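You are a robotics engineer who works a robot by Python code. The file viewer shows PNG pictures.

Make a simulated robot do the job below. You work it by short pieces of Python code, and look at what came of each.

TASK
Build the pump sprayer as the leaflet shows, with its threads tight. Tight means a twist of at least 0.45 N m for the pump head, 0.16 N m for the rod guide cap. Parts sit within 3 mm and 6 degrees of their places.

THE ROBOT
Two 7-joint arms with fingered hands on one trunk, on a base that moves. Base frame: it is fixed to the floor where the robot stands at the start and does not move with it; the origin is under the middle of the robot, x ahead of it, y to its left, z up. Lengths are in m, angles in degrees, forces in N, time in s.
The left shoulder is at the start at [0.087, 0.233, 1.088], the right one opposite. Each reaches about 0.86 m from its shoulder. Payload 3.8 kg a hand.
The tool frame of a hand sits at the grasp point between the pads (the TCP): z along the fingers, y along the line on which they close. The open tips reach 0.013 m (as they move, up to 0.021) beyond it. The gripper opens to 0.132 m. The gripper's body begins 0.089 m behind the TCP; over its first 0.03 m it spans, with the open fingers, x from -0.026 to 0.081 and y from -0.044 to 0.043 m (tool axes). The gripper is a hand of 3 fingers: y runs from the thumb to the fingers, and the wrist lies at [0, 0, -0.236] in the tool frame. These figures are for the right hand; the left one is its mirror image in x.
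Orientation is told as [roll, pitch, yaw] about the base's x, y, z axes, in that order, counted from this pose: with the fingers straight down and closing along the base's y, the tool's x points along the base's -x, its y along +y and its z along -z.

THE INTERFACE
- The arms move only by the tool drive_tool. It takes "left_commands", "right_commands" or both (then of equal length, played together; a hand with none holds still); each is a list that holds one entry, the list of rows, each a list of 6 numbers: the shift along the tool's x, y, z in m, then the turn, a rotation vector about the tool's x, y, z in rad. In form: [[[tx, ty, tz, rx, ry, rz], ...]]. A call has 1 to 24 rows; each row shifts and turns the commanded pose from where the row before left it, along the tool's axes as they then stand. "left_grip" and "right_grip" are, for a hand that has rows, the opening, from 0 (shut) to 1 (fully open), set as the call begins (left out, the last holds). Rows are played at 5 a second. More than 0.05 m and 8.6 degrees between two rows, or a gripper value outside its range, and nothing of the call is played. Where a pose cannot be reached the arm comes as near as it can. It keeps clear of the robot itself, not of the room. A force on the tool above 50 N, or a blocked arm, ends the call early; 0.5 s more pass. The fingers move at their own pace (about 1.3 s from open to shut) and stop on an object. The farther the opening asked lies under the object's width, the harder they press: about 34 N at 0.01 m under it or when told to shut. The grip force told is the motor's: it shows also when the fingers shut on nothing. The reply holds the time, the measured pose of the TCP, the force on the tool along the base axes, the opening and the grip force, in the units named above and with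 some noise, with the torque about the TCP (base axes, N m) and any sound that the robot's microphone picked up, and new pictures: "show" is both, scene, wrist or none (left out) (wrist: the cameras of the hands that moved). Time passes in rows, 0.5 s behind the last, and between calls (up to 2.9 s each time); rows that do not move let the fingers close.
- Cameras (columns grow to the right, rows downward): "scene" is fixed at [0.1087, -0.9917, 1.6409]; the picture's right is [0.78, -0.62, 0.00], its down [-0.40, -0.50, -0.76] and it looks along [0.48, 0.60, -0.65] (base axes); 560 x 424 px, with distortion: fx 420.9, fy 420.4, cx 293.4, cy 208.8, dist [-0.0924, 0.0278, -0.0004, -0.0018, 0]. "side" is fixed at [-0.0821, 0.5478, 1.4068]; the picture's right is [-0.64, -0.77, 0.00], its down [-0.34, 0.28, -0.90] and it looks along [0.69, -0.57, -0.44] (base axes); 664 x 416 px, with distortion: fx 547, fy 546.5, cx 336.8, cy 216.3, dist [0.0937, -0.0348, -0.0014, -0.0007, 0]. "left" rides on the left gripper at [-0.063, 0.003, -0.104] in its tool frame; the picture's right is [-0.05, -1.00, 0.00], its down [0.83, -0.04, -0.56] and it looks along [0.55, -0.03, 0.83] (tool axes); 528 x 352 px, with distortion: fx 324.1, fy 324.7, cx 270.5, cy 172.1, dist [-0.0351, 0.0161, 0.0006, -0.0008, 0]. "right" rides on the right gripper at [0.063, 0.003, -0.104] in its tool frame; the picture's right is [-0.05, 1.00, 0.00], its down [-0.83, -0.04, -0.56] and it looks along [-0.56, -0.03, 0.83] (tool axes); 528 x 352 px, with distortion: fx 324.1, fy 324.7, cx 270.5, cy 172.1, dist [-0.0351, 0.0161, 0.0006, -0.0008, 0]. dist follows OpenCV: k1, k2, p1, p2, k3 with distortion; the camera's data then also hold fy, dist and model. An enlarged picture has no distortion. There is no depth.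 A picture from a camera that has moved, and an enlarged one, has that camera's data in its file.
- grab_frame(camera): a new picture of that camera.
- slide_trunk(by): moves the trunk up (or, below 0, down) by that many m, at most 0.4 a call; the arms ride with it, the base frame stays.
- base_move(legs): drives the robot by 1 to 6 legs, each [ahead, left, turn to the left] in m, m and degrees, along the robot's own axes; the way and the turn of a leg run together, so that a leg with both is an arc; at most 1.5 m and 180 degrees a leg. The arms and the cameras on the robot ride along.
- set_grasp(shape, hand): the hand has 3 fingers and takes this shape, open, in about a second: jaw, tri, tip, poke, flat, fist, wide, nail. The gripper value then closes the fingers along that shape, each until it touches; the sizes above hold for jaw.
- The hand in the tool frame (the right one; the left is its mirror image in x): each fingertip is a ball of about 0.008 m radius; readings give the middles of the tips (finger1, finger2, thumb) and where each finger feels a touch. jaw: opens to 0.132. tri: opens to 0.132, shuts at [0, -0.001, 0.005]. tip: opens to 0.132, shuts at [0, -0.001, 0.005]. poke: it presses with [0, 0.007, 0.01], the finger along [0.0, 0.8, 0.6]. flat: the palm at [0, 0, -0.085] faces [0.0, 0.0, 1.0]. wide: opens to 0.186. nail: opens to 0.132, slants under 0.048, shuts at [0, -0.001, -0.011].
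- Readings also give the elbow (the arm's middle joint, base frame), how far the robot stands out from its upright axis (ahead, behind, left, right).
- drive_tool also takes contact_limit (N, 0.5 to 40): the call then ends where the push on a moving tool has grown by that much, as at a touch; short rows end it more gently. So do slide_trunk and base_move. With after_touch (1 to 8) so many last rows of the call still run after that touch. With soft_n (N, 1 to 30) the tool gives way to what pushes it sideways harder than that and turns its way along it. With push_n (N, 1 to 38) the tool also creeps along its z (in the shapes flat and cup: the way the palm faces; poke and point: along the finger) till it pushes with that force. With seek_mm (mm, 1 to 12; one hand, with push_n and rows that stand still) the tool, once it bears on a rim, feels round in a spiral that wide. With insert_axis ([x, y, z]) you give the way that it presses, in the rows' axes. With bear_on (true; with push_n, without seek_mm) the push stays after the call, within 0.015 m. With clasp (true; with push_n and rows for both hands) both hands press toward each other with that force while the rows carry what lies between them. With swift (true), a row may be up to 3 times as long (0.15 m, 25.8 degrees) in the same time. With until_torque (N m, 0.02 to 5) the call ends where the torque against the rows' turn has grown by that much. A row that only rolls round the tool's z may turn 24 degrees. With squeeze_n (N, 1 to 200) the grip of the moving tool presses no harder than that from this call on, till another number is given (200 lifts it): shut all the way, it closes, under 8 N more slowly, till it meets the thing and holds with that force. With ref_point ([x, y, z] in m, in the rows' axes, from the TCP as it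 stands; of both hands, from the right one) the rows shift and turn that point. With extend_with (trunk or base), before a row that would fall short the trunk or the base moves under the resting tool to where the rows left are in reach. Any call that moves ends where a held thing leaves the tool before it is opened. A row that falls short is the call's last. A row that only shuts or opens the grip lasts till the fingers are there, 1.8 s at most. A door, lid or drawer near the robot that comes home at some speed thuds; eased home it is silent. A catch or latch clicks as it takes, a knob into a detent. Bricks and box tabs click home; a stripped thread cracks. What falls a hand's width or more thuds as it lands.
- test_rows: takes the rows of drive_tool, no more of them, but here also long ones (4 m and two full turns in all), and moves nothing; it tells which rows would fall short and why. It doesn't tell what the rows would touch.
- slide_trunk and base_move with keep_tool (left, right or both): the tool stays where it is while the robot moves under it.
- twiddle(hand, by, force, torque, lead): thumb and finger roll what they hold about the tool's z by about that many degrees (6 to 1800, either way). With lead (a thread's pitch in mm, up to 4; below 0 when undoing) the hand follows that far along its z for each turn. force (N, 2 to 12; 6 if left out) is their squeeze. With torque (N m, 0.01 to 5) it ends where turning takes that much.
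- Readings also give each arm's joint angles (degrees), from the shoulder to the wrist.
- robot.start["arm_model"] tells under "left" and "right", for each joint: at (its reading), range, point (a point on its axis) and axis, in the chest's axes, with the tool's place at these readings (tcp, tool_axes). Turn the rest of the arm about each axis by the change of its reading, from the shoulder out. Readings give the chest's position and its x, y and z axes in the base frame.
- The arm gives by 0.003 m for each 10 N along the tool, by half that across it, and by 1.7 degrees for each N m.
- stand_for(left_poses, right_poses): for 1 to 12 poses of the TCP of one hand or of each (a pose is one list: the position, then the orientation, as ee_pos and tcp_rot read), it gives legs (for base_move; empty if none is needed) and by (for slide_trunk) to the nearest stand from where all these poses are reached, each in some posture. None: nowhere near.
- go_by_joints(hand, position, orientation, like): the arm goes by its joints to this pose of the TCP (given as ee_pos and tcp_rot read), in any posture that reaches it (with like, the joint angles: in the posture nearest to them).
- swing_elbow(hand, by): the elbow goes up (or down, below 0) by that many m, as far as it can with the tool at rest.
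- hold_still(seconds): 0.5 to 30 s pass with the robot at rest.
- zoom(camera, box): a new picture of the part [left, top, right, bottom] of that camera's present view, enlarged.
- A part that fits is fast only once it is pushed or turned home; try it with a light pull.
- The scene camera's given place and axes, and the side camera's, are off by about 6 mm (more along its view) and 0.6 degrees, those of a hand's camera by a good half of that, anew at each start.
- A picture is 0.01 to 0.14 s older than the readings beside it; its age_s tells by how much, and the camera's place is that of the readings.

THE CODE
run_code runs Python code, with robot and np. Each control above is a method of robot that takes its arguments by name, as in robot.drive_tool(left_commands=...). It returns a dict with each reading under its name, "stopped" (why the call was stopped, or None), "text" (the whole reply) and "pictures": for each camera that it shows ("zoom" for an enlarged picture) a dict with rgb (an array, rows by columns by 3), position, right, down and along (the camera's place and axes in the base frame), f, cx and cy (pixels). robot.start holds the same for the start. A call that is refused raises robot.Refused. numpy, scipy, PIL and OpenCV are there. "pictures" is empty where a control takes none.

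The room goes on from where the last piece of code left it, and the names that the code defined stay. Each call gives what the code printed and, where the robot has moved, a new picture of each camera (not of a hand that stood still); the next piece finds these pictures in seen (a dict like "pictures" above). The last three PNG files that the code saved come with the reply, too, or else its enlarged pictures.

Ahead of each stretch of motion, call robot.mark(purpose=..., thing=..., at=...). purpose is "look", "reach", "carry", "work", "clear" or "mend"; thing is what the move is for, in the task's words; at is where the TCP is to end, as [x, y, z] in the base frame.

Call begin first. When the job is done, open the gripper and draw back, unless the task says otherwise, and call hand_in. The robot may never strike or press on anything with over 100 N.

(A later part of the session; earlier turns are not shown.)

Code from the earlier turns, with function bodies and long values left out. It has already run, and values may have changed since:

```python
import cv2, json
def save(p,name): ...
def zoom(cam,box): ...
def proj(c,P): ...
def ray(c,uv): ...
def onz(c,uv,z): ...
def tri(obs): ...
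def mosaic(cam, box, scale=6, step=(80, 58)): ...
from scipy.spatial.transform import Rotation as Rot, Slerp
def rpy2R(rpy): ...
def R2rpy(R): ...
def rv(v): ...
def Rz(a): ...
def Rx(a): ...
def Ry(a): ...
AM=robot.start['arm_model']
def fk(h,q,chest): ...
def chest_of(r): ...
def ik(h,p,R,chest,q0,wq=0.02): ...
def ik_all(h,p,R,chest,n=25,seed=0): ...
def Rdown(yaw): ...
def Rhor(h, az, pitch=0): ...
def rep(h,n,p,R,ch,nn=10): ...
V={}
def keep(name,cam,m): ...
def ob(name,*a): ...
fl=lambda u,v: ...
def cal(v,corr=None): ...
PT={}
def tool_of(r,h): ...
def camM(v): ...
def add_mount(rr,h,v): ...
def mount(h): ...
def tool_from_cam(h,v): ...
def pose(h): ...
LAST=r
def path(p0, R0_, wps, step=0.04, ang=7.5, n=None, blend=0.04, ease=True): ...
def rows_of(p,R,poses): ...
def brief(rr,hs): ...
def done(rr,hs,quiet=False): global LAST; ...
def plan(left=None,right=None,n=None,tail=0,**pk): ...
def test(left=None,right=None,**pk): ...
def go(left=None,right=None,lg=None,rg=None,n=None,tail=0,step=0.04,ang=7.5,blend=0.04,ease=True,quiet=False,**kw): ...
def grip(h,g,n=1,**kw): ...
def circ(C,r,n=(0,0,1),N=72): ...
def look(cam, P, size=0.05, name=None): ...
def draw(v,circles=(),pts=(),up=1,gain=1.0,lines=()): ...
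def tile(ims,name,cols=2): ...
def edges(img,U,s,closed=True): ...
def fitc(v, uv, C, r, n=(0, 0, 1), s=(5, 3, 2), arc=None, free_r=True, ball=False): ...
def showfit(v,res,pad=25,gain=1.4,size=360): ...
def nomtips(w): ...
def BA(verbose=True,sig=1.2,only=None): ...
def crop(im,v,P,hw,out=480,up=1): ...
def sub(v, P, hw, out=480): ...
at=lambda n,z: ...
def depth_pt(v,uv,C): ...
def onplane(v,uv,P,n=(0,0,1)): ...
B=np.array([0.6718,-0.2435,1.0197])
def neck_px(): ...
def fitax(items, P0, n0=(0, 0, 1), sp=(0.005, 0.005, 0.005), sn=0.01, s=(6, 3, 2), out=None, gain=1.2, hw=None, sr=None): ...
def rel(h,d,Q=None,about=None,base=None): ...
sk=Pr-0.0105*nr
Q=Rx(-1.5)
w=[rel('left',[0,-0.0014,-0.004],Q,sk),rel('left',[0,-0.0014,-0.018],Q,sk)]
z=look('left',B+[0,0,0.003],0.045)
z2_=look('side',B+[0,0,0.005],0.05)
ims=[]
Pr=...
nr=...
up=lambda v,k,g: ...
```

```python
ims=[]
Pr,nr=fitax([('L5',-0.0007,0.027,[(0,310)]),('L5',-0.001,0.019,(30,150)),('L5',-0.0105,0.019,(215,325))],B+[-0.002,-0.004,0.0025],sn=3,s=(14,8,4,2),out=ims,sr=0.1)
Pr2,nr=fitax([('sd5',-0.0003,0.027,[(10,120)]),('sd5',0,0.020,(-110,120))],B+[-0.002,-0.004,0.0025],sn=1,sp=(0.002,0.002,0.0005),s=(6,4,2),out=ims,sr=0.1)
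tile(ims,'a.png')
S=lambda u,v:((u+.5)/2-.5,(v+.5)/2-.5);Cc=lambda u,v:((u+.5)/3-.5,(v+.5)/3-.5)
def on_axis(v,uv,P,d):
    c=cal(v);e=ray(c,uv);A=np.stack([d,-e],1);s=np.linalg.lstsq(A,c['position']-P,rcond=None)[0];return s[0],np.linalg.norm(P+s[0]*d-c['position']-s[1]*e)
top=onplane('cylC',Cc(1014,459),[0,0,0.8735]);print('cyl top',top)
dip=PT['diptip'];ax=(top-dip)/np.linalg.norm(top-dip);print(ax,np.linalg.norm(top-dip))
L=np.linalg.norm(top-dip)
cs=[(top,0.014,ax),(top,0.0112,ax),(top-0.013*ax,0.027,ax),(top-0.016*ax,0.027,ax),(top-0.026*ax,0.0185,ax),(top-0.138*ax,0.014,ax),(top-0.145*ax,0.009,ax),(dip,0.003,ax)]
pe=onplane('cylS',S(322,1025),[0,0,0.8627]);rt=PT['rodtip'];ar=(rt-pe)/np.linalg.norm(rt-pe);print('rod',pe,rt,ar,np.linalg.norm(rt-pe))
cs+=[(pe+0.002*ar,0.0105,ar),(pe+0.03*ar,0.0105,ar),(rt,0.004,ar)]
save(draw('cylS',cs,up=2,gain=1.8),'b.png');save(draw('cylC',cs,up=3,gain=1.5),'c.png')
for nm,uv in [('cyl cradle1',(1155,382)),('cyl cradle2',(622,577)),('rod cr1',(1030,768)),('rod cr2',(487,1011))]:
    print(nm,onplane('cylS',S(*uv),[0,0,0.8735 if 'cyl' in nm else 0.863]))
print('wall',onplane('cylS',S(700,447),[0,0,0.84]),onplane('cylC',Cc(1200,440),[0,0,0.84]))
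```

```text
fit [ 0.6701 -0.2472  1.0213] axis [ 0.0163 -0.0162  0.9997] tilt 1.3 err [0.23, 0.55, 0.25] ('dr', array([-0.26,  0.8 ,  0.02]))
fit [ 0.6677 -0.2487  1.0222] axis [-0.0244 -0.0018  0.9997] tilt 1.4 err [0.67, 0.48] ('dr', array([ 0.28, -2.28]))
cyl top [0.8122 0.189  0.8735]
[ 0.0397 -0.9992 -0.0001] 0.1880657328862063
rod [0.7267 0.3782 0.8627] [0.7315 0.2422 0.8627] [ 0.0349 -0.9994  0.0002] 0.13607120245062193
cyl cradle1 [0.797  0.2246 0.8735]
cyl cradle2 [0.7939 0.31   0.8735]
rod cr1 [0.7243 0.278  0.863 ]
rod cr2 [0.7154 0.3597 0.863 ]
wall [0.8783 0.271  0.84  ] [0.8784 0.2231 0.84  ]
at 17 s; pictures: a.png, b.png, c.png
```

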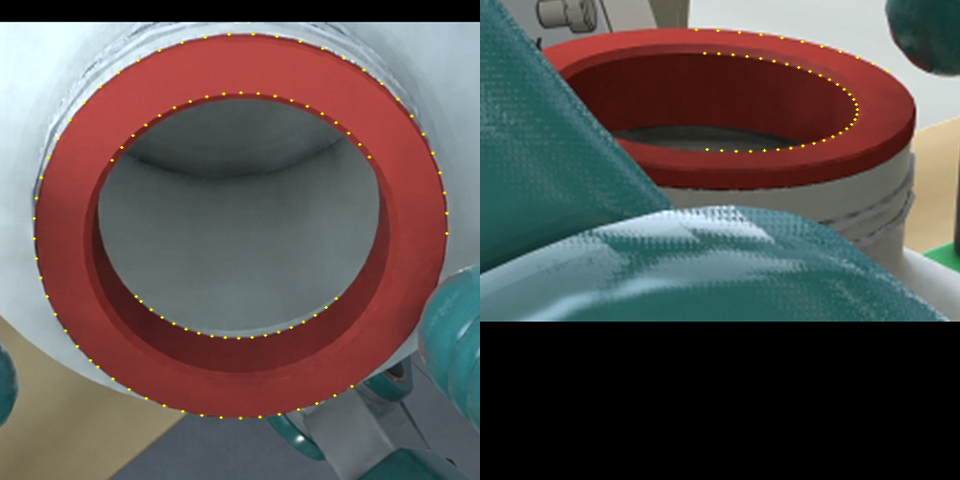

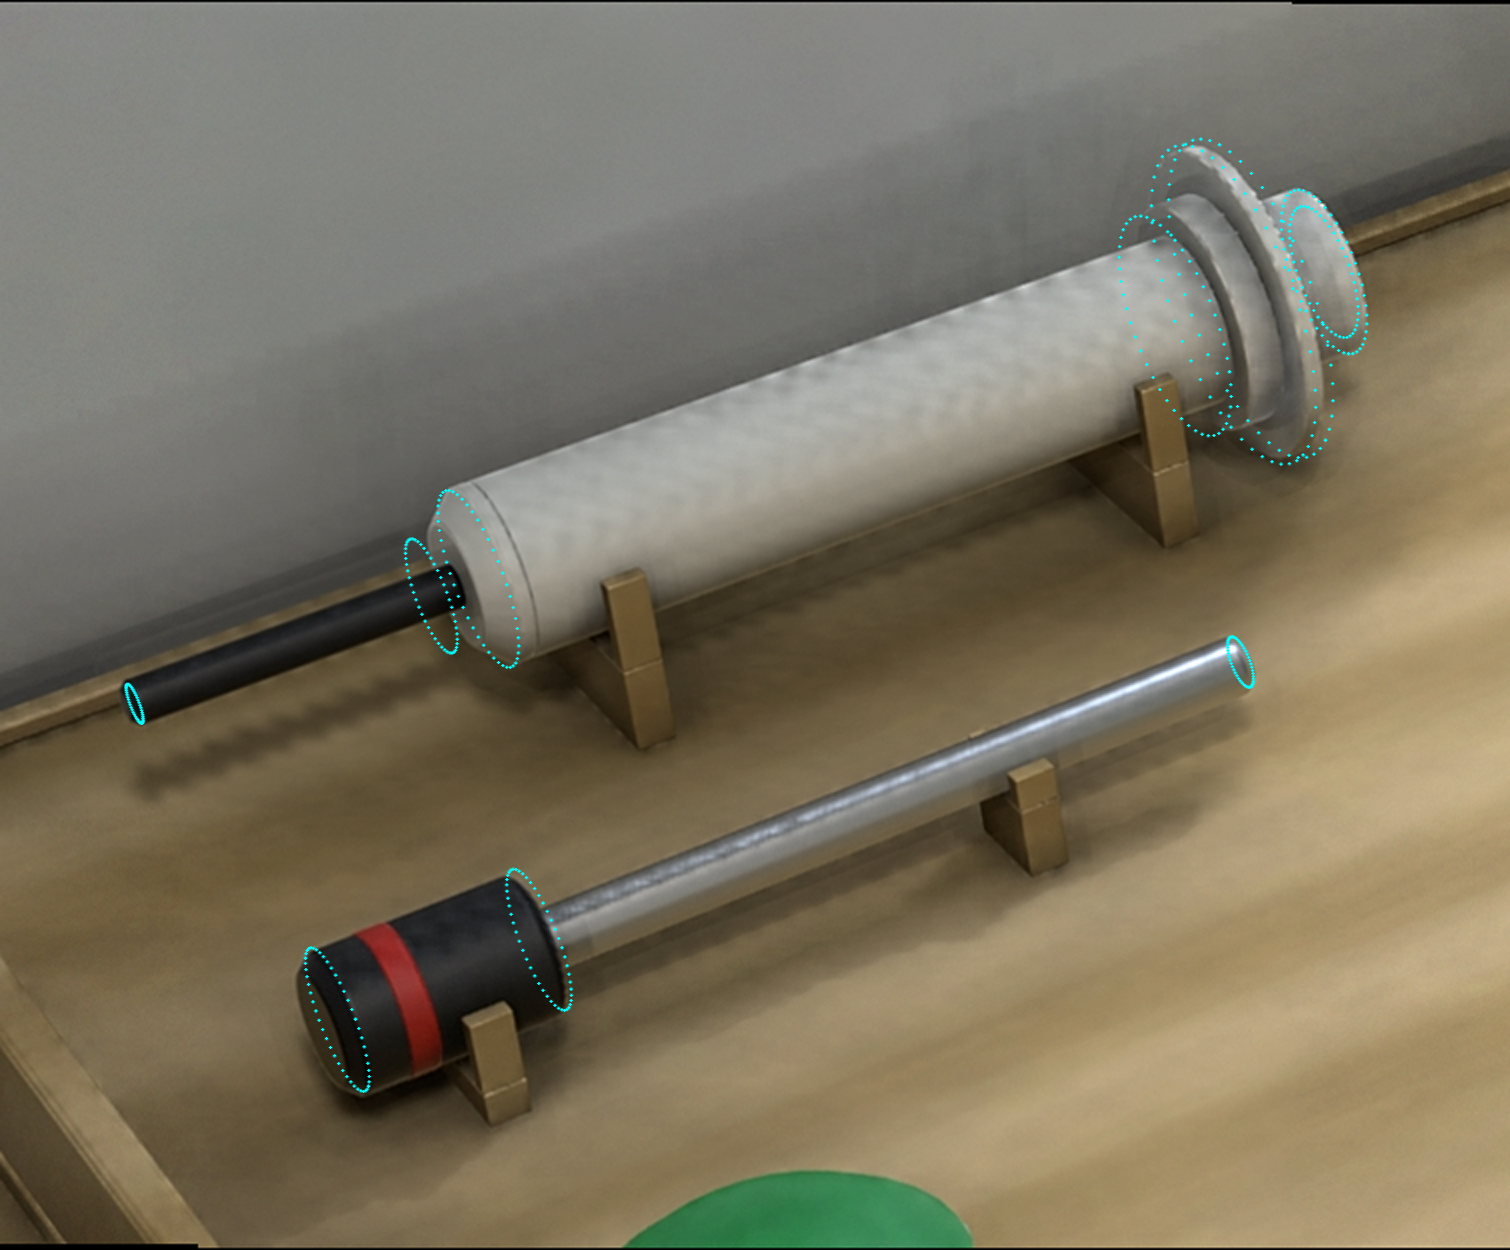

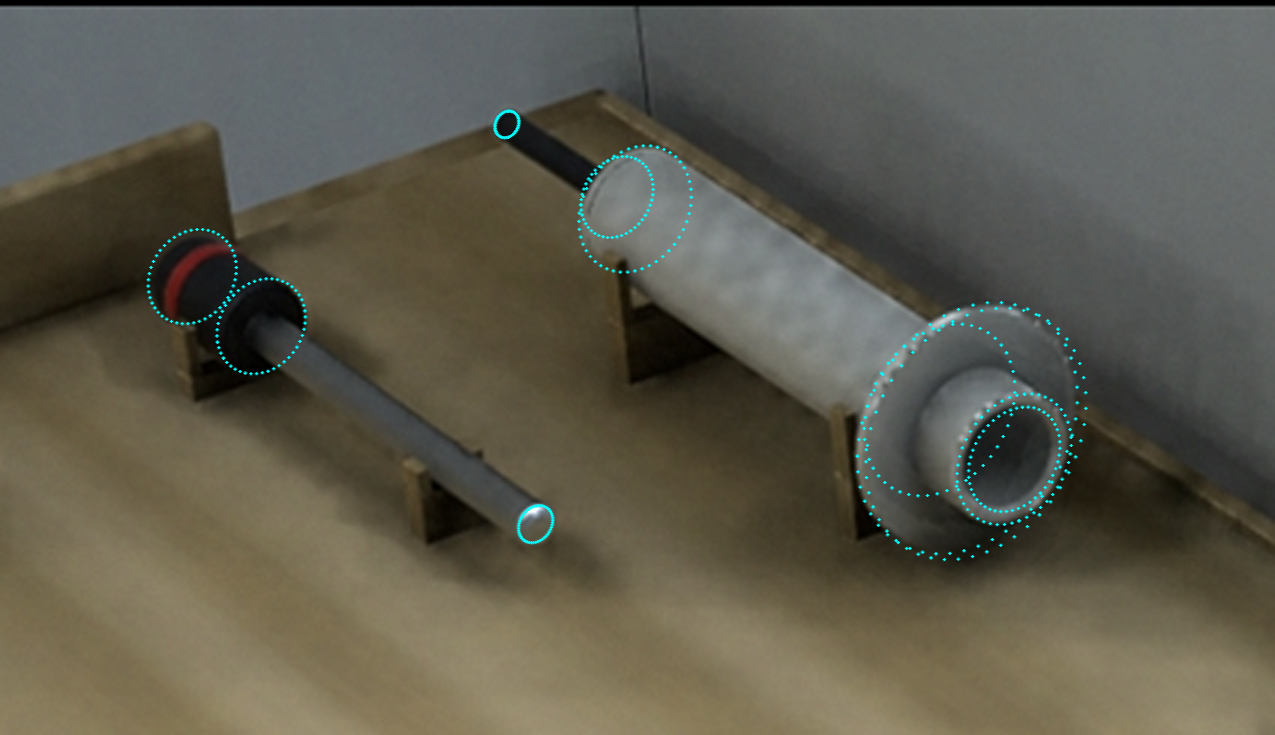

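```python
B=np.array([0.6698,-0.2472,1.0222])
def xy_tri(obs):
    A=[];b=[]
    for v,uv in obs:
        c=cal(v);d=ray(c,uv)[:2];n=np.array([-d[1],d[0]])/np.linalg.norm(d);A.append(n);b.append(n@c['position'][:2])
    return np.linalg.lstsq(np.array(A),np.array(b),rcond=None)[0]
print('wall corner',xy_tri([('mS',(885,30)),('sc1',(817,60))]),onplane('mS',(888,60),[0,0,0.841]), 'seam',onplane('cylC',Cc(650,112),[0,0,0.841]))
CT,CA=top.copy(),ax.copy()
def frame_xz(x,z):
    x=np.array(x,float);x/=np.linalg.norm(x);z=np.array(z,float);z=z-x*(z@x);z/=np.linalg.norm(z);return np.stack([x,np.cross(z,x),z],1)
Rc=frame_xz(-CA,[np.sin(np.radians(15)),0,-np.cos(np.radians(15))])
gc=CT-0.062*CA-0.0035*Rc[:,2];print(gc,R2rpy(Rc))
p,R=pose('left')
pre=gc-0.06*Rc[:,2]
w=[(p+[0,0.01,0.035],R),([0.71,0.05,1.04],Rdown(-65)),(pre+[-0.01,-0.02,0.03],Rc),(pre,Rc)]
t=test(left=w)
```

```text
wall corner [0.8778 0.0695] [0.8946 0.0609 0.841 ] seam [0.8627 0.4201 0.841 ]
[0.8089 0.2509 0.8769] [ 14.9887   0.0048 -87.7228]
16 rows; every row is in reach
left fingertips at the last pose, as now bent (base frame): [[0.831, 0.238, 0.939], [0.829, 0.262, 0.938], [0.761, 0.248, 0.922]]
at 17 s; pictures: scene, side
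```

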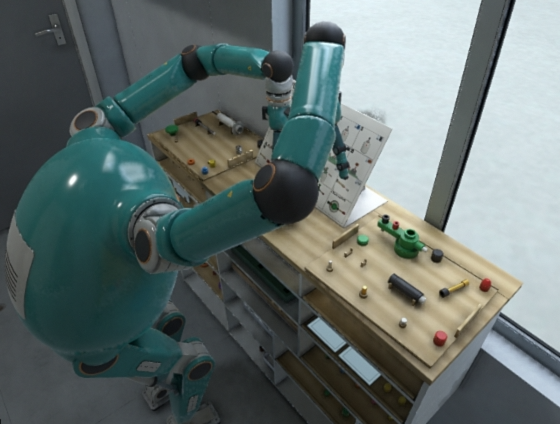

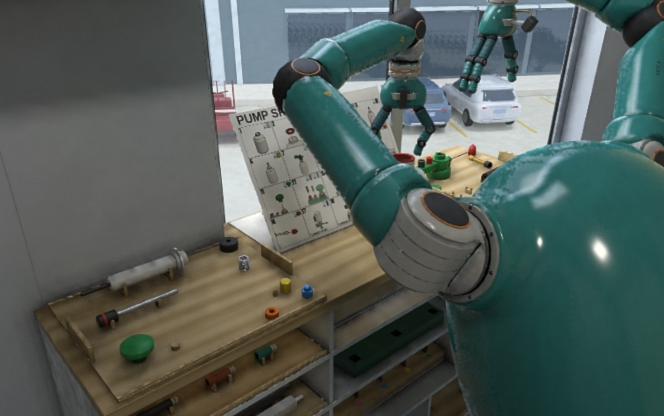

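```python
Rc=frame_xz(-CA,[np.sin(np.radians(25)),0,-np.cos(np.radians(25))])
gc=CT-0.062*CA-0.0035*Rc[:,2];pre=gc-0.055*Rc[:,2]
p,R=pose('left')
Rm=Slerp([0,1],Rot.from_matrix([R,Rc]))(0.6).as_matrix()
w=[(p+[0,0.015,0.03],R),([0.72,0.07,1.03],Rm),(pre-0.035*Rc[:,2],Rc),(pre,Rc)]
t=test(left=w)
robot.mark(purpose='reach',thing='pump cylinder',at=list(gc))
rr=go(left=w,lg=0.37)
keep('L6','left',mosaic('left',[100,0,450,352],scale=3))
def cylcs(top,ax): return [(top,0.014,ax),(top-0.014*ax,0.026,ax),(top-0.0165*ax,0.026,ax),(top-0.0225*ax,0.0183,ax),(top-0.062*ax,0.014,ax),(top-0.137*ax,0.014,ax),(top-0.188*ax,0.003,ax)]
save(draw('L6',cylcs(CT,CA),[PT['rodtip']],gain=1.2),'a.png')
```

```text
16 rows; every row is in reach
left fingertips at the last pose, as now bent (base frame): [[0.822, 0.238, 0.936], [0.82, 0.262, 0.936], [0.755, 0.248, 0.908]]
t 20.5 stopped: None
  left p [0.7865 0.2485 0.926 ] rpy [ 25.1  -0.1 -87.9] F [0.1, -0.1, -0.8] M [0.04, 0.01, 0.0] w 0.0491 gf 0.1 q [100.9, 99.9, -70.2, 108.1, -92.5, 66.7, -141.5]
   tips [[-0.0115, 0.0326, 0.0045], [0.012, 0.0322, 0.0047], [0.0008, -0.032, 0.0037]]
  | left joints allow a turn about the tool's z of: [30.0, -310.0]
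at 20 s; pictures: scene, left, side, a.png
```

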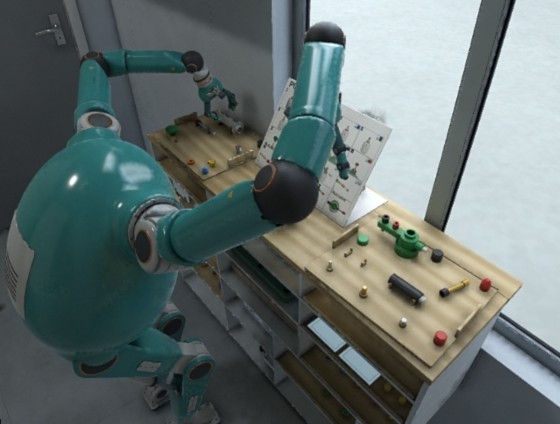

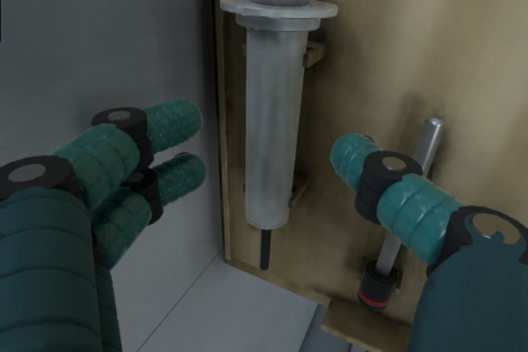

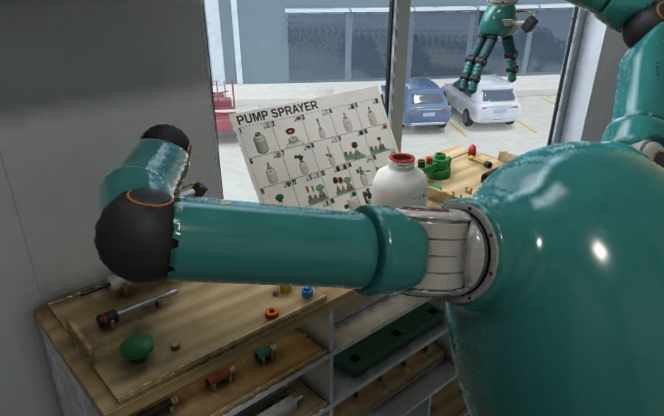

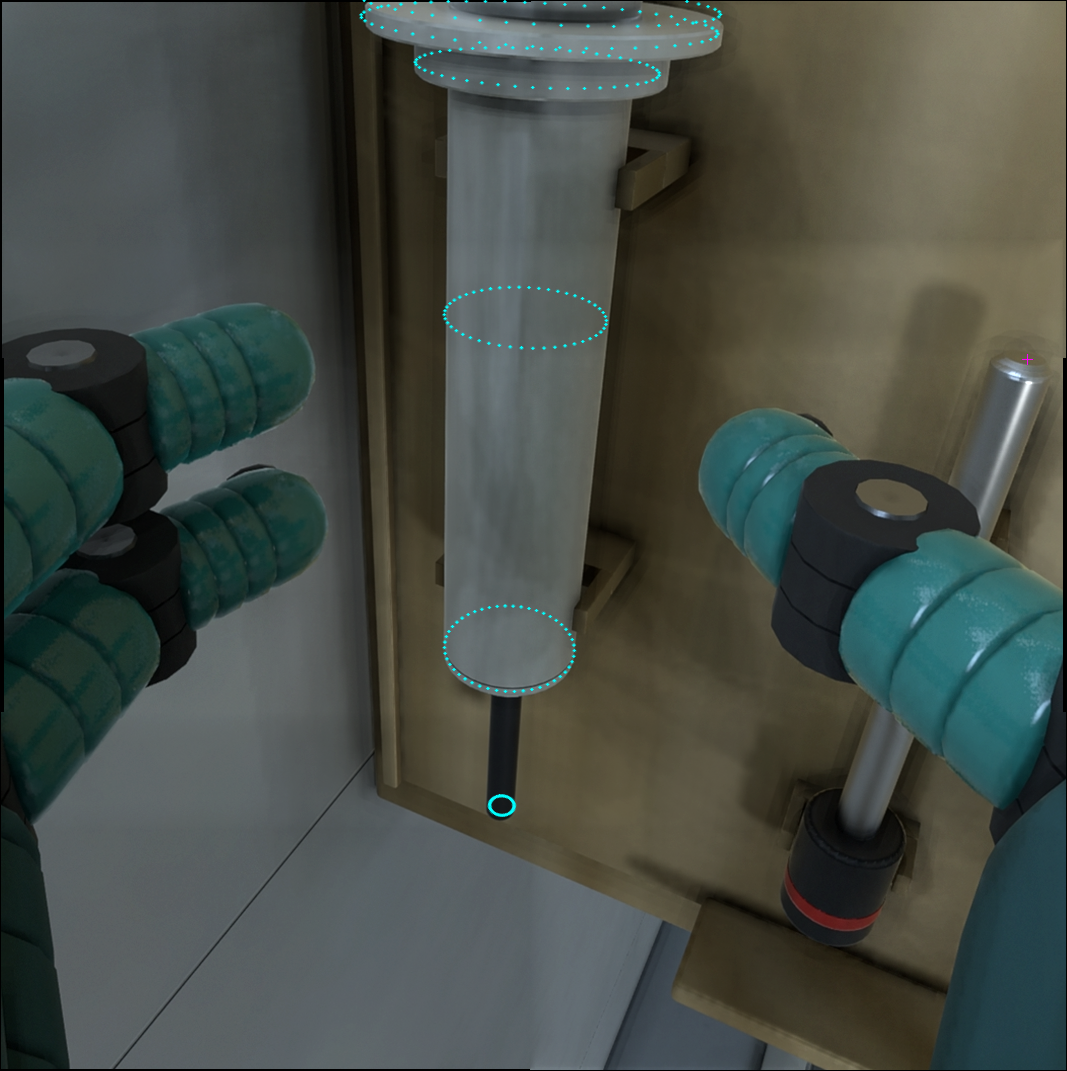

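```python
look('side',B,0.05,'sd6');ims=[]
Pr2,nr=fitax([('sd6',-0.0005,0.027,[(0,180)]),('sd6',-0.0025,0.027,[(200,340)]),('sd6',-0.001,0.019,[(20,160)]),('sd6',0,0.020,[(200,340)])],B,sn=0.01,sp=(0.001,0.001,0.001),s=(6,4,2),out=ims,sr=0.05)
gc=CT-0.064*CA-0.0035*Rc[:,2]
robot.mark(purpose='reach',thing='pump cylinder',at=list(gc))
rr=go(left=[(gc,Rc)],step=0.02)
rr=grip('left',0.0,squeeze_n=18)
ims.append(draw(look('scene',gc,0.11),gain=1.6));tile(ims,'a.png')
```

```text
fit [ 0.6677 -0.2462  1.0236] axis [-0.0001  0.0001  1.    ] tilt 0.0 err [0.57, 0.7, 0.35, 0.5] ('dr', array([0.04, 0.7 , 0.03, 0.55]))
t 21.7 stopped: None
  left p [0.809  0.2526 0.8781] rpy [ 25.   -0.1 -87.8] F [0.8, -0.6, -0.1] M [0.02, 0.01, 0.0] w 0.0491 gf 0.1 q [97.8, 95.6, -74.6, 103.7, -96.2, 60.2, -141.4]
   tips [[-0.0115, 0.0326, 0.0045], [0.012, 0.0322, 0.0047], [0.0008, -0.032, 0.0037]]
  | left joints allow a turn about the tool's z of: [30.0, -310.0]
t 23.5 stopped: None
  left p [0.8089 0.2527 0.8781] rpy [ 25.   -0.1 -87.8] F [-1.2, -1.0, -0.4] M [-0.02, 0.0, 0.01] w 0.0247 gf 17.9 q [97.8, 95.6, -74.6, 103.7, -96.2, 60.2, -141.4]
   tips [[-0.0125, 0.019, 0.0051], [0.0116, 0.0188, 0.0047], [-0.0004, -0.0201, 0.0031]]
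  | left_mean force: [0.16, 0.02, 0.07]
  | left_touch: [[-0.0118, 0.0142, 0.0034], [0.0118, 0.0134, 0.0041], [0.0001, -0.0142, 0.0038]]
  | right_mean force: [0.1, -0.1, -0.08]
  | left joints allow a turn about the tool's z of: [30.0, -310.0]
at 24 s; pictures: scene, left, side, a.png
```

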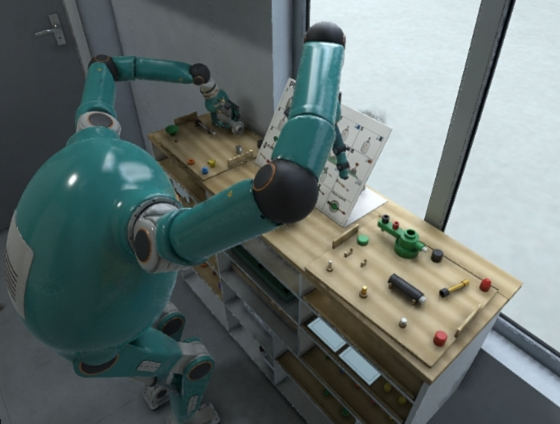

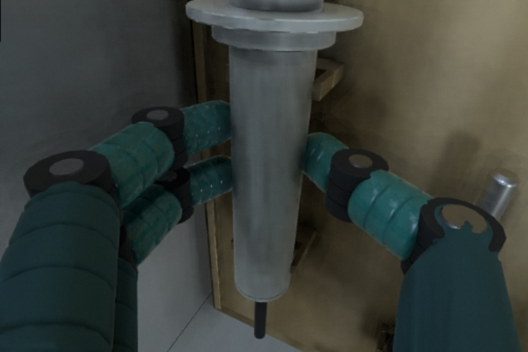

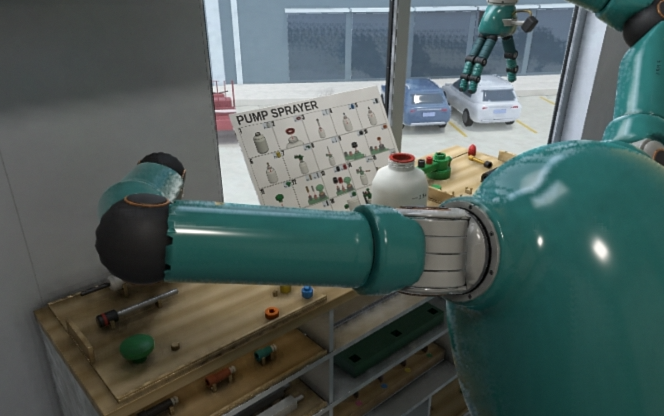

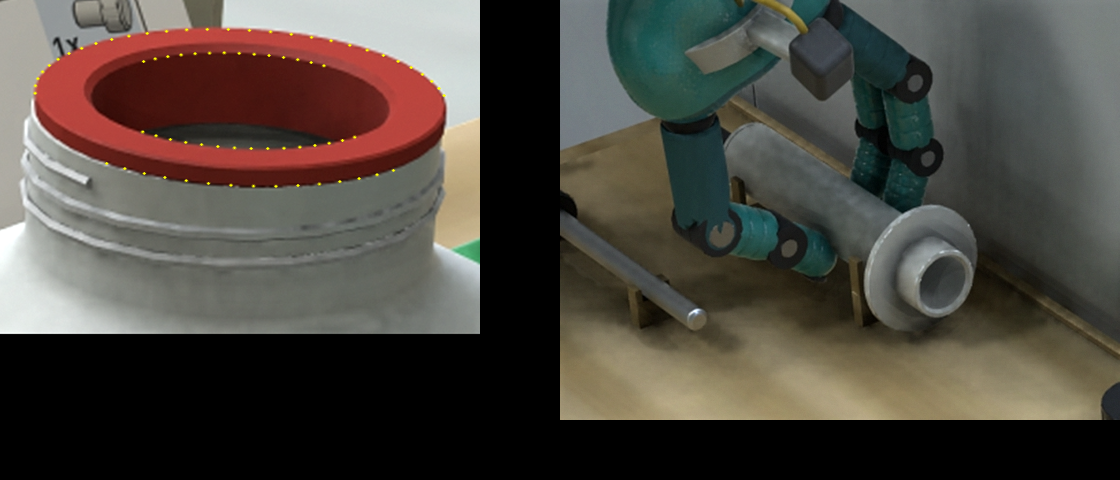

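```python
def sim(h,wps,q=None,every=3,**pk):
    ch=chest_of(LAST);q=np.array(LAST[h+'_joint angles']) if q is None else q
    ps=path(*pose(h),wps,**pk)
    for i,(p,R) in enumerate(ps):
        q,e=ik(h,p,R,ch,q,wq=0.3)
        if i%every==0 or i==len(ps)-1 or e>1:
            P=fk(h,q,ch)[2];print(i,p.round(3),q.round(0),'elbow',P[3].round(2),'wrist',P[5].round(2),'err %.1f'%e)
    return q
def mid(Ra,Rb,t): return Slerp([0,1],Rot.from_matrix([Ra,Rb]))(t).as_matrix()
B=np.array([0.6687,-0.2467,1.0228])
p,R=pose('left');Rh=Rhor('left',-88)
up_=np.r_[B[:2],1.165]-0.004*Rh[:,2]
w=[(p+[-0.008,0,0.05],R),([0.72,0.06,1.10],mid(R,Rh,0.5)),(up_+[0,0.04,0.01],Rh),(up_,Rh)]
sim('left',w);t=test(left=w)
```

```text
0 [0.806 0.253 0.899] [ 100.   96.  -73.  104.  -94.   63. -142.] elbow [0.44 0.38 1.14] wrist [0.71 0.25 1.11] err 0.0
3 [0.776 0.194 0.981] [ 106.  100.  -67.  105.  -75.   69. -146.] elbow [0.42 0.38 1.16] wrist [0.69 0.25 1.19] err 0.0
6 [0.742 0.113 1.053] [ 109.  100.  -62.  105.  -55.   69. -145.] elbow [0.42 0.38 1.17] wrist [0.67 0.24 1.24] err 0.0
9 [0.713 0.024 1.11 ] [ 110.   98.  -59.  109.  -39.   61. -141.] elbow [0.43 0.37 1.17] wrist [0.66 0.21 1.25] err 0.0
12 [ 0.692 -0.083  1.141] [ 107.   89.  -56.  115.  -30.   42. -139.] elbow [0.47 0.36 1.15] wrist [0.66 0.14 1.22] err 0.0
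15 [ 0.672 -0.19   1.169] [ 104.   74.  -55.  119.  -27.   21. -139.] elbow [0.54 0.31 1.12] wrist [0.66 0.05 1.18] err 0.0
17 [ 0.669 -0.243  1.165] [ 108.   66.  -60.  118.  -30.   13. -139.] elbow [0.57 0.27 1.11] wrist [ 0.66 -0.01  1.17] err 0.0
18 rows; every row is in reach
left fingertips at the last pose, as now bent (base frame): [[0.688, -0.247, 1.175], [0.688, -0.247, 1.151], [0.649, -0.247, 1.163]]
at 24 s; pictures: scene, side
```

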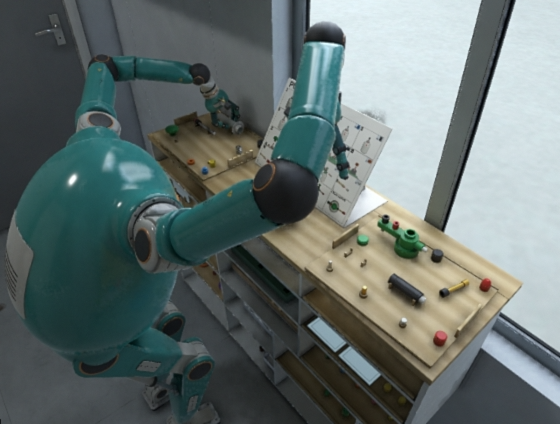

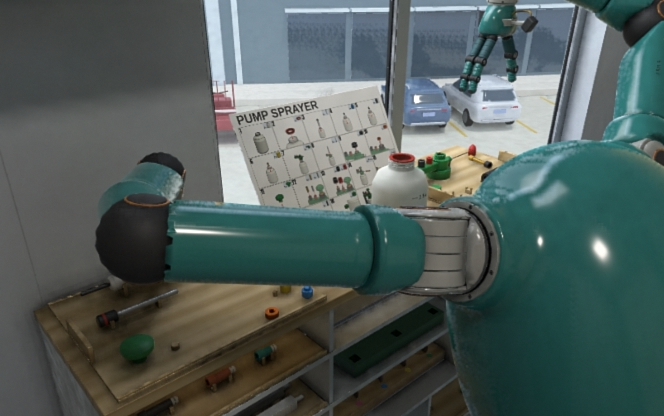

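```python
robot.mark(purpose='carry',thing='pump cylinder',at=[B[0],B[1]+0.004,1.06])
rr=go(left=w)
keep('L7','left',mosaic('left',[150,0,400,352],scale=3))
p,R=pose('left');ctop=p+R@[-0.064,0,0.004];cax=-R[:,0]
save(draw('L7',cylcs(ctop,cax)+[(B,0.027),(B,0.019)],gain=1.1),'a.png')
save(draw(look('side',B+[0,0,0.08],0.2),cylcs(ctop,cax)+[(B,0.027)],up=2),'b.png')
```

```text
t 27.6 stopped: None
  left p [ 0.6678 -0.2431  1.1608] rpy [-75.5 -89.7 -12.2] F [0.2, -0.1, -1.6] M [0.0, 0.01, 0.01] w 0.0247 gf 18.4 q [109.6, 66.2, -61.2, 118.4, -29.0, 12.4, -138.9]
   tips [[-0.0125, 0.019, 0.0051], [0.0116, 0.0188, 0.0047], [-0.0004, -0.0201, 0.0031]]
  | left_touch: [[-0.0122, 0.0141, 0.0045], [0.0117, 0.0133, 0.0034], [0.0003, -0.0139, 0.0041]]
  | left joints allow a turn about the tool's z of: [70.0, -360.0]
at 28 s; pictures: scene, left, side, a.png, b.png
```

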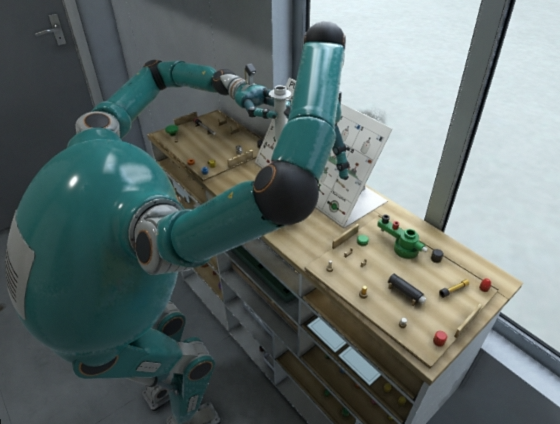

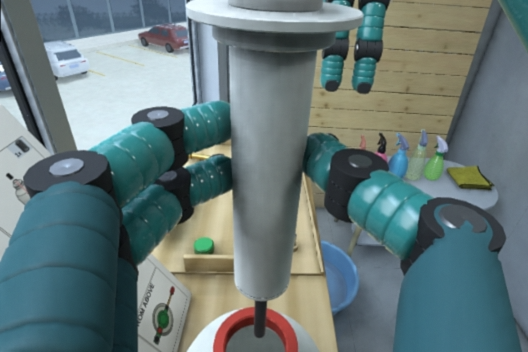

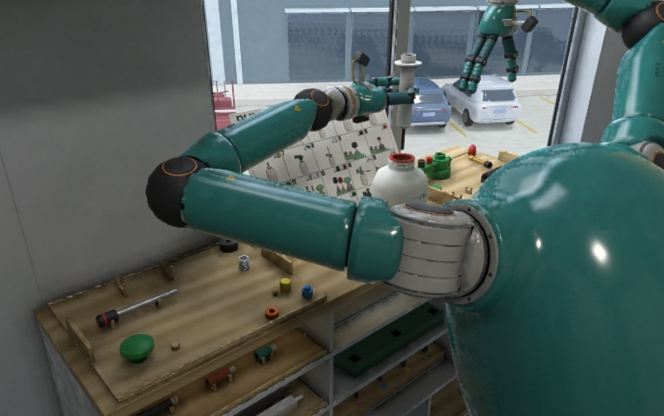

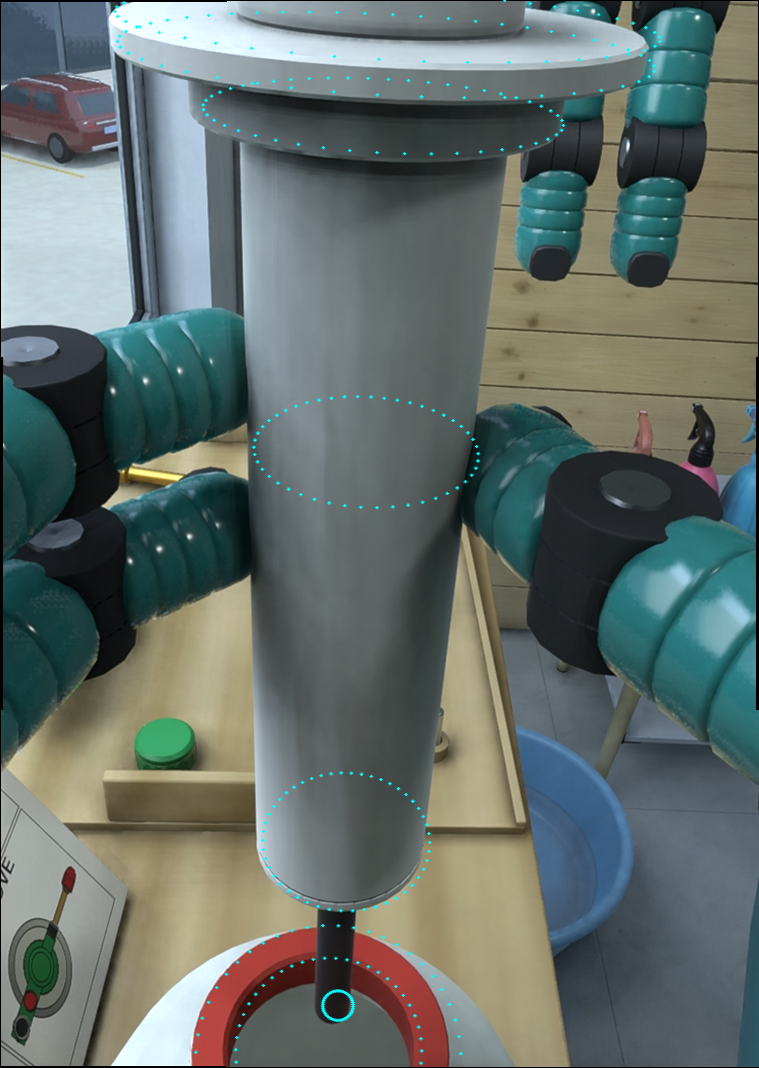

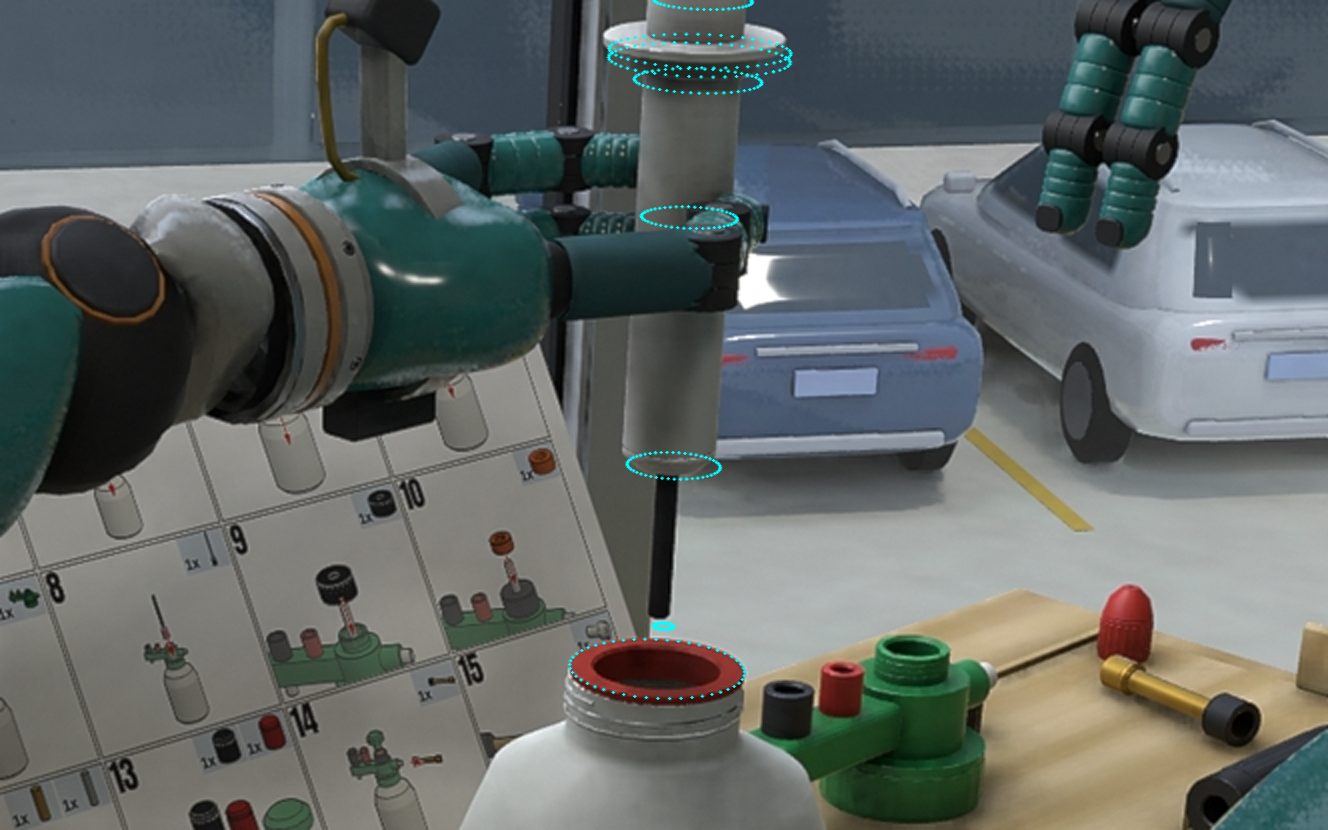

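```python
def plan(left=None,right=None,n=None,tail=0,nl=None,nr=None,dl=0,dr=0,**pk):
    R={}
    W={h:w for h,w in (('left',left),('right',right)) if w is not None}
    P0={h:pose(h) for h in W}
    if n is None: n=max(len(path(*P0[h],W[h],**pk)) for h in W)
    for h in W:
        nn=(nl if h=='left' else nr) or n;d=dl if h=='left' else dr
        R[h]=[[0.]*6]*d+rows_of(*P0[h],path(*P0[h],W[h],n=nn,**pk))
    N=max(len(x) for x in R.values())+tail
    for h in R: R[h]=R[h]+[[0.]*6]*(N-len(R[h]))
    return R
def go(left=None,right=None,lg=None,rg=None,quiet=False,**kw):
    pk={k:kw.pop(k) for k in ('n','tail','nl','nr','dl','dr','step','ang','blend','ease') if k in kw}
    R=plan(left,right,**pk)
    N=len(next(iter(R.values())));k=int(np.ceil(N/24));cuts=np.linspace(0,N,k+1).round().astype(int)
    for i in range(k):
        a={h+'_commands':[R[h][cuts[i]:cuts[i+1]]] for h in R}
        if i==0:
            if lg is not None: a['left_grip']=float(lg)
            if rg is not None: a['right_grip']=float(rg)
        rr=robot.drive_tool(**a,**kw)
        if rr['stopped']: break
    return done(rr,list(R),quiet)
def test(left=None,right=None,**pk):
    R=plan(left,right,**pk);N=len(next(iter(R.values())))
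    if N>24: R=plan(left,right,**{**pk,'n':24,'nl':None,'nr':None,'dl':0,'dr':0,'tail':0})
    t=robot.test_rows(**{h+'_commands':[R[h]] for h in R});print(N,'rows;',t['text']);return t
wl=[rel('left',[0.001,0.0005,-0.108])]
pr,Rr=pose('right')
wr=[([0.64,-0.35,1.165],Rdown(0)),(np.r_[B[:2],1.15],Rdown(0))]
sim('right',wr+[(np.r_[B[:2],1.04],Rdown(0))],every=1)
t=test(left=wl,right=wr,nl=7,nr=7,dr=3)
```

```text
0 [ 0.622 -0.424  1.159] [  -0.  136.   63.   91.  133. -109.  -46.] elbow [ 0.41 -0.6   1.28] wrist [ 0.62 -0.42  1.4 ] err 0.0
1 [ 0.632 -0.386  1.162] [  -2.  142.   64.   89.  136. -107.  -44.] elbow [ 0.42 -0.57  1.29] wrist [ 0.63 -0.39  1.4 ] err 0.0
2 [ 0.641 -0.348  1.162] [ -10.  146.   75.   86.  134. -108.  -39.] elbow [ 0.45 -0.55  1.29] wrist [ 0.64 -0.35  1.4 ] err 0.0
3 [ 0.651 -0.31   1.159] [ -21.  146.   90.   89.  129. -107.  -31.] elbow [ 0.47 -0.55  1.27] wrist [ 0.64 -0.33  1.39] err 22.3
4 [ 0.661 -0.274  1.152] [ -22.  146.   90.   92.  129. -102.  -29.] elbow [ 0.48 -0.55  1.27] wrist [ 0.63 -0.32  1.37] err 46.2
5 [ 0.667 -0.252  1.132] [-23. 146.  90.  96. 128. -97. -27.] elbow [ 0.48 -0.55  1.26] wrist [ 0.63 -0.31  1.35] err 57.1
6 [ 0.669 -0.247  1.097] [-27. 146.  90.  99. 126. -94. -26.] elbow [ 0.49 -0.56  1.25] wrist [ 0.63 -0.3   1.32] err 53.8
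7 [ 0.669 -0.247  1.058] [-31. 146.  90. 103. 123. -90. -24.] elbow [ 0.5  -0.56  1.24] wrist [ 0.64 -0.3   1.29] err 47.8
8 [ 0.669 -0.247  1.04 ] [-33. 146.  90. 104. 122. -88. -24.] elbow [ 0.5  -0.56  1.24] wrist [ 0.64 -0.3   1.27] err 45.9
10 rows; right hand would fall short: row 7, 8, 9, 10 (row 7: joint 2 at its end (1 is at the shoulder); short by 0.009 m and 0.0 degrees; another posture of the arm reaches the last pose; with extend_with the robot looks for a place from which the rows are in reach)
left fingertips at the last pose, as now bent (base frame): [[0.69, -0.246, 1.067], [0.69, -0.246, 1.043], [0.651, -0.246, 1.055]]
right fingertips at the last pose, as now bent (base frame): [[0.656, -0.174, 1.146], [0.68, -0.174, 1.146], [0.668, -0.323, 1.147]]
at 28 s; pictures: scene, side
```

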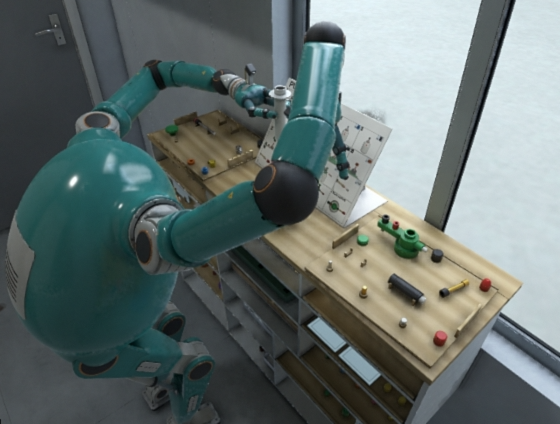

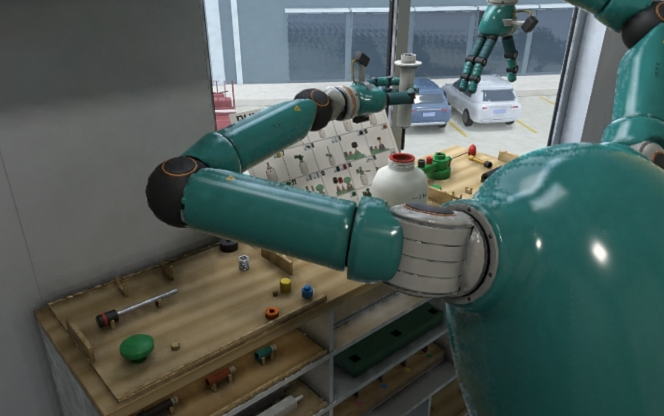

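```python
ch=chest_of(LAST);q0=np.array(LAST['right_joint angles'])
for yaw in (0,45,90):
  for z in (1.15,):
    sol=ik_all('right',np.r_[B[:2],z],Rdown(yaw),ch,n=30)
    for q in sorted(sol,key=lambda q:q[0]):
        rng=np.array(AM['right']['range']);print(yaw,z,q.round(0),'elbow',fk('right',q,ch)[2][3].round(2),'margin',np.min(np.minimum(q-rng[:,0],rng[:,1]-q)).round(0))
q1,e=ik('right',np.r_[B[:2],1.15],Rdown(0),ch,np.array([150,57,-80,90,126,-105,-22.]));print(q1,e)
for t in np.linspace(0,1,9):
    tp,tR,P,A=fk('right',q0+(q1-q0)*t,ch);print(round(t,2),tp.round(2),tR[:,2].round(2),'elbow',P[3].round(2))
```

```text
0 1.15 [ 143.   57.  -67.   89.  121. -114.  -17.] elbow [ 0.57 -0.49  1.25] margin 1.0
0 1.15 [ 143.   57.  -67.   89.  121. -114.  -17.] elbow [ 0.57 -0.49  1.25] margin 1.0
0 1.15 [ 144.   57.  -70.   89.  122. -112.  -18.] elbow [ 0.56 -0.5   1.26] margin 3.0
0 1.15 [158.  59. -90.  89. -50. 103. 155.] elbow [ 0.53 -0.5   1.3 ] margin 12.0
45 1.15 [143.  57. -67.  89. -59. 114. 118.] elbow [ 0.57 -0.49  1.25] margin 1.0
45 1.15 [ 143.   57.  -67.   89.  121. -114.  -62.] elbow [ 0.57 -0.49  1.25] margin 1.0
45 1.15 [154.  59. -85.  89. -52. 105. 112.] elbow [ 0.54 -0.5   1.29] margin 10.0
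90 1.15 [143.  57. -67.  89. -59. 114.  73.] elbow [ 0.57 -0.49  1.25] margin 1.0
90 1.15 [143.  57. -67.  89. -59. 114.  73.] elbow [ 0.57 -0.49  1.25] margin 1.0
90 1.15 [ 143.   57.  -67.   89.  121. -114. -107.] elbow [ 0.57 -0.49  1.25] margin 1.0
90 1.15 [ 143.   57.  -68.   89.  121. -114. -107.] elbow [ 0.57 -0.49  1.25] margin 1.0
90 1.15 [151.  59. -79.  89. -54. 108.  69.] elbow [ 0.55 -0.5   1.28] margin 7.0
90 1.15 [156.  59. -88.  89. -51. 104.  66.] elbow [ 0.53 -0.5   1.3 ] margin 11.0
[ 151.1957   58.8112  -80.3381   88.7651  126.0096 -107.3519  -21.4635] 2.6045370552175914e-06
0.0 [ 0.62 -0.45  1.16] [ 0.  0. -1.] elbow [ 0.4  -0.61  1.27]
0.12 [ 0.61 -0.51  1.17] [ 0.08  0.12 -0.99] elbow [ 0.37 -0.65  1.24]
0.25 [ 0.61 -0.54  1.15] [ 0.12  0.27 -0.95] elbow [ 0.36 -0.68  1.2 ]
0.38 [ 0.63 -0.54  1.12] [ 0.11  0.42 -0.9 ] elbow [ 0.38 -0.69  1.15]
0.5 [ 0.66 -0.5   1.11] [ 0.03  0.51 -0.86] elbow [ 0.42 -0.69  1.13]
0.62 [ 0.68 -0.44  1.1 ] [-0.06  0.52 -0.85] elbow [ 0.48 -0.66  1.12]
0.75 [ 0.69 -0.36  1.11] [-0.13  0.43 -0.89] elbow [ 0.53 -0.61  1.15]
0.88 [ 0.68 -0.29  1.13] [-0.12  0.24 -0.96] elbow [ 0.55 -0.56  1.21]
1.0 [ 0.67 -0.25  1.15] [-0.  0. -1.] elbow [ 0.54 -0.5   1.28]
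at 28 s; pictures: none, as the robot has not moved
```

```python
robot.mark(purpose='carry',thing='pump cylinder',at=list(wl[0][0]))
rr=go(left=wl,right=[pose('right')],nl=7,nr=7,rg=0.38)
if not rr['stopped']:
    tg=np.array([0.668,-0.262,1.162])
    q1,e=ik('right',tg,Rdown(0),ch,np.array([152,58,-82,89,127,-107,-22.]))
    for t in np.linspace(0.7,1,7): print(fk('right',q0+(q1-q0)*t,ch)[0].round(3))
    look('side',B+[0,0,0.05],0.1,'sd8');p,R=pose('left');ctop=p+R@[-0.064,0,0.004];print(ctop)
    save(draw('sd8',cylcs(ctop,cax)+[(B,0.027)],up=1.5),'b.png')
```

```text
t 29.4 stopped: None
  left p [ 0.6703 -0.2423  1.0534] rpy [-51.5 -89.8 -36.2] F [0.4, -0.4, 0.4] M [0.01, 0.01, -0.03] w 0.0247 gf 17.9 q [90.6, 60.8, -57.8, 119.5, -35.5, 11.9, -149.8]
   tips [[-0.0125, 0.019, 0.0051], [0.0116, 0.0188, 0.0047], [-0.0004, -0.0201, 0.0031]]
  right p [ 0.6175 -0.4454  1.1575] rpy [ 0.2 -0.  -0. ] F [0.5, -0.1, 0.4] M [0.0, 0.03, -0.02] w 0.0466 gf 0.1 q [0.6, 132.4, 62.6, 92.2, 131.4, -111.0, -47.6]
   tips [[0.0123, 0.0284, 0.0038], [-0.0127, 0.0279, 0.0053], [0.0001, -0.0332, 0.0025]]
  | left_touch: [[-0.0119, 0.0141, 0.0038], [0.0121, 0.0144, 0.0035], [0.0003, -0.014, 0.0036]]
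  | left joints allow a turn about the tool's z of: [50.0, -360.0]
  | right joints allow a turn about the tool's z of: [230.0, -120.0]
[ 0.686 -0.4    1.113]
[ 0.688 -0.371  1.118]
[ 0.687 -0.343  1.125]
[ 0.684 -0.317  1.133]
[ 0.679 -0.295  1.142]
[ 0.674 -0.276  1.151]
[ 0.668 -0.262  1.162]
[ 0.6707 -0.2465  1.1174]
at 29 s; pictures: scene, right, left, side, b.png
```

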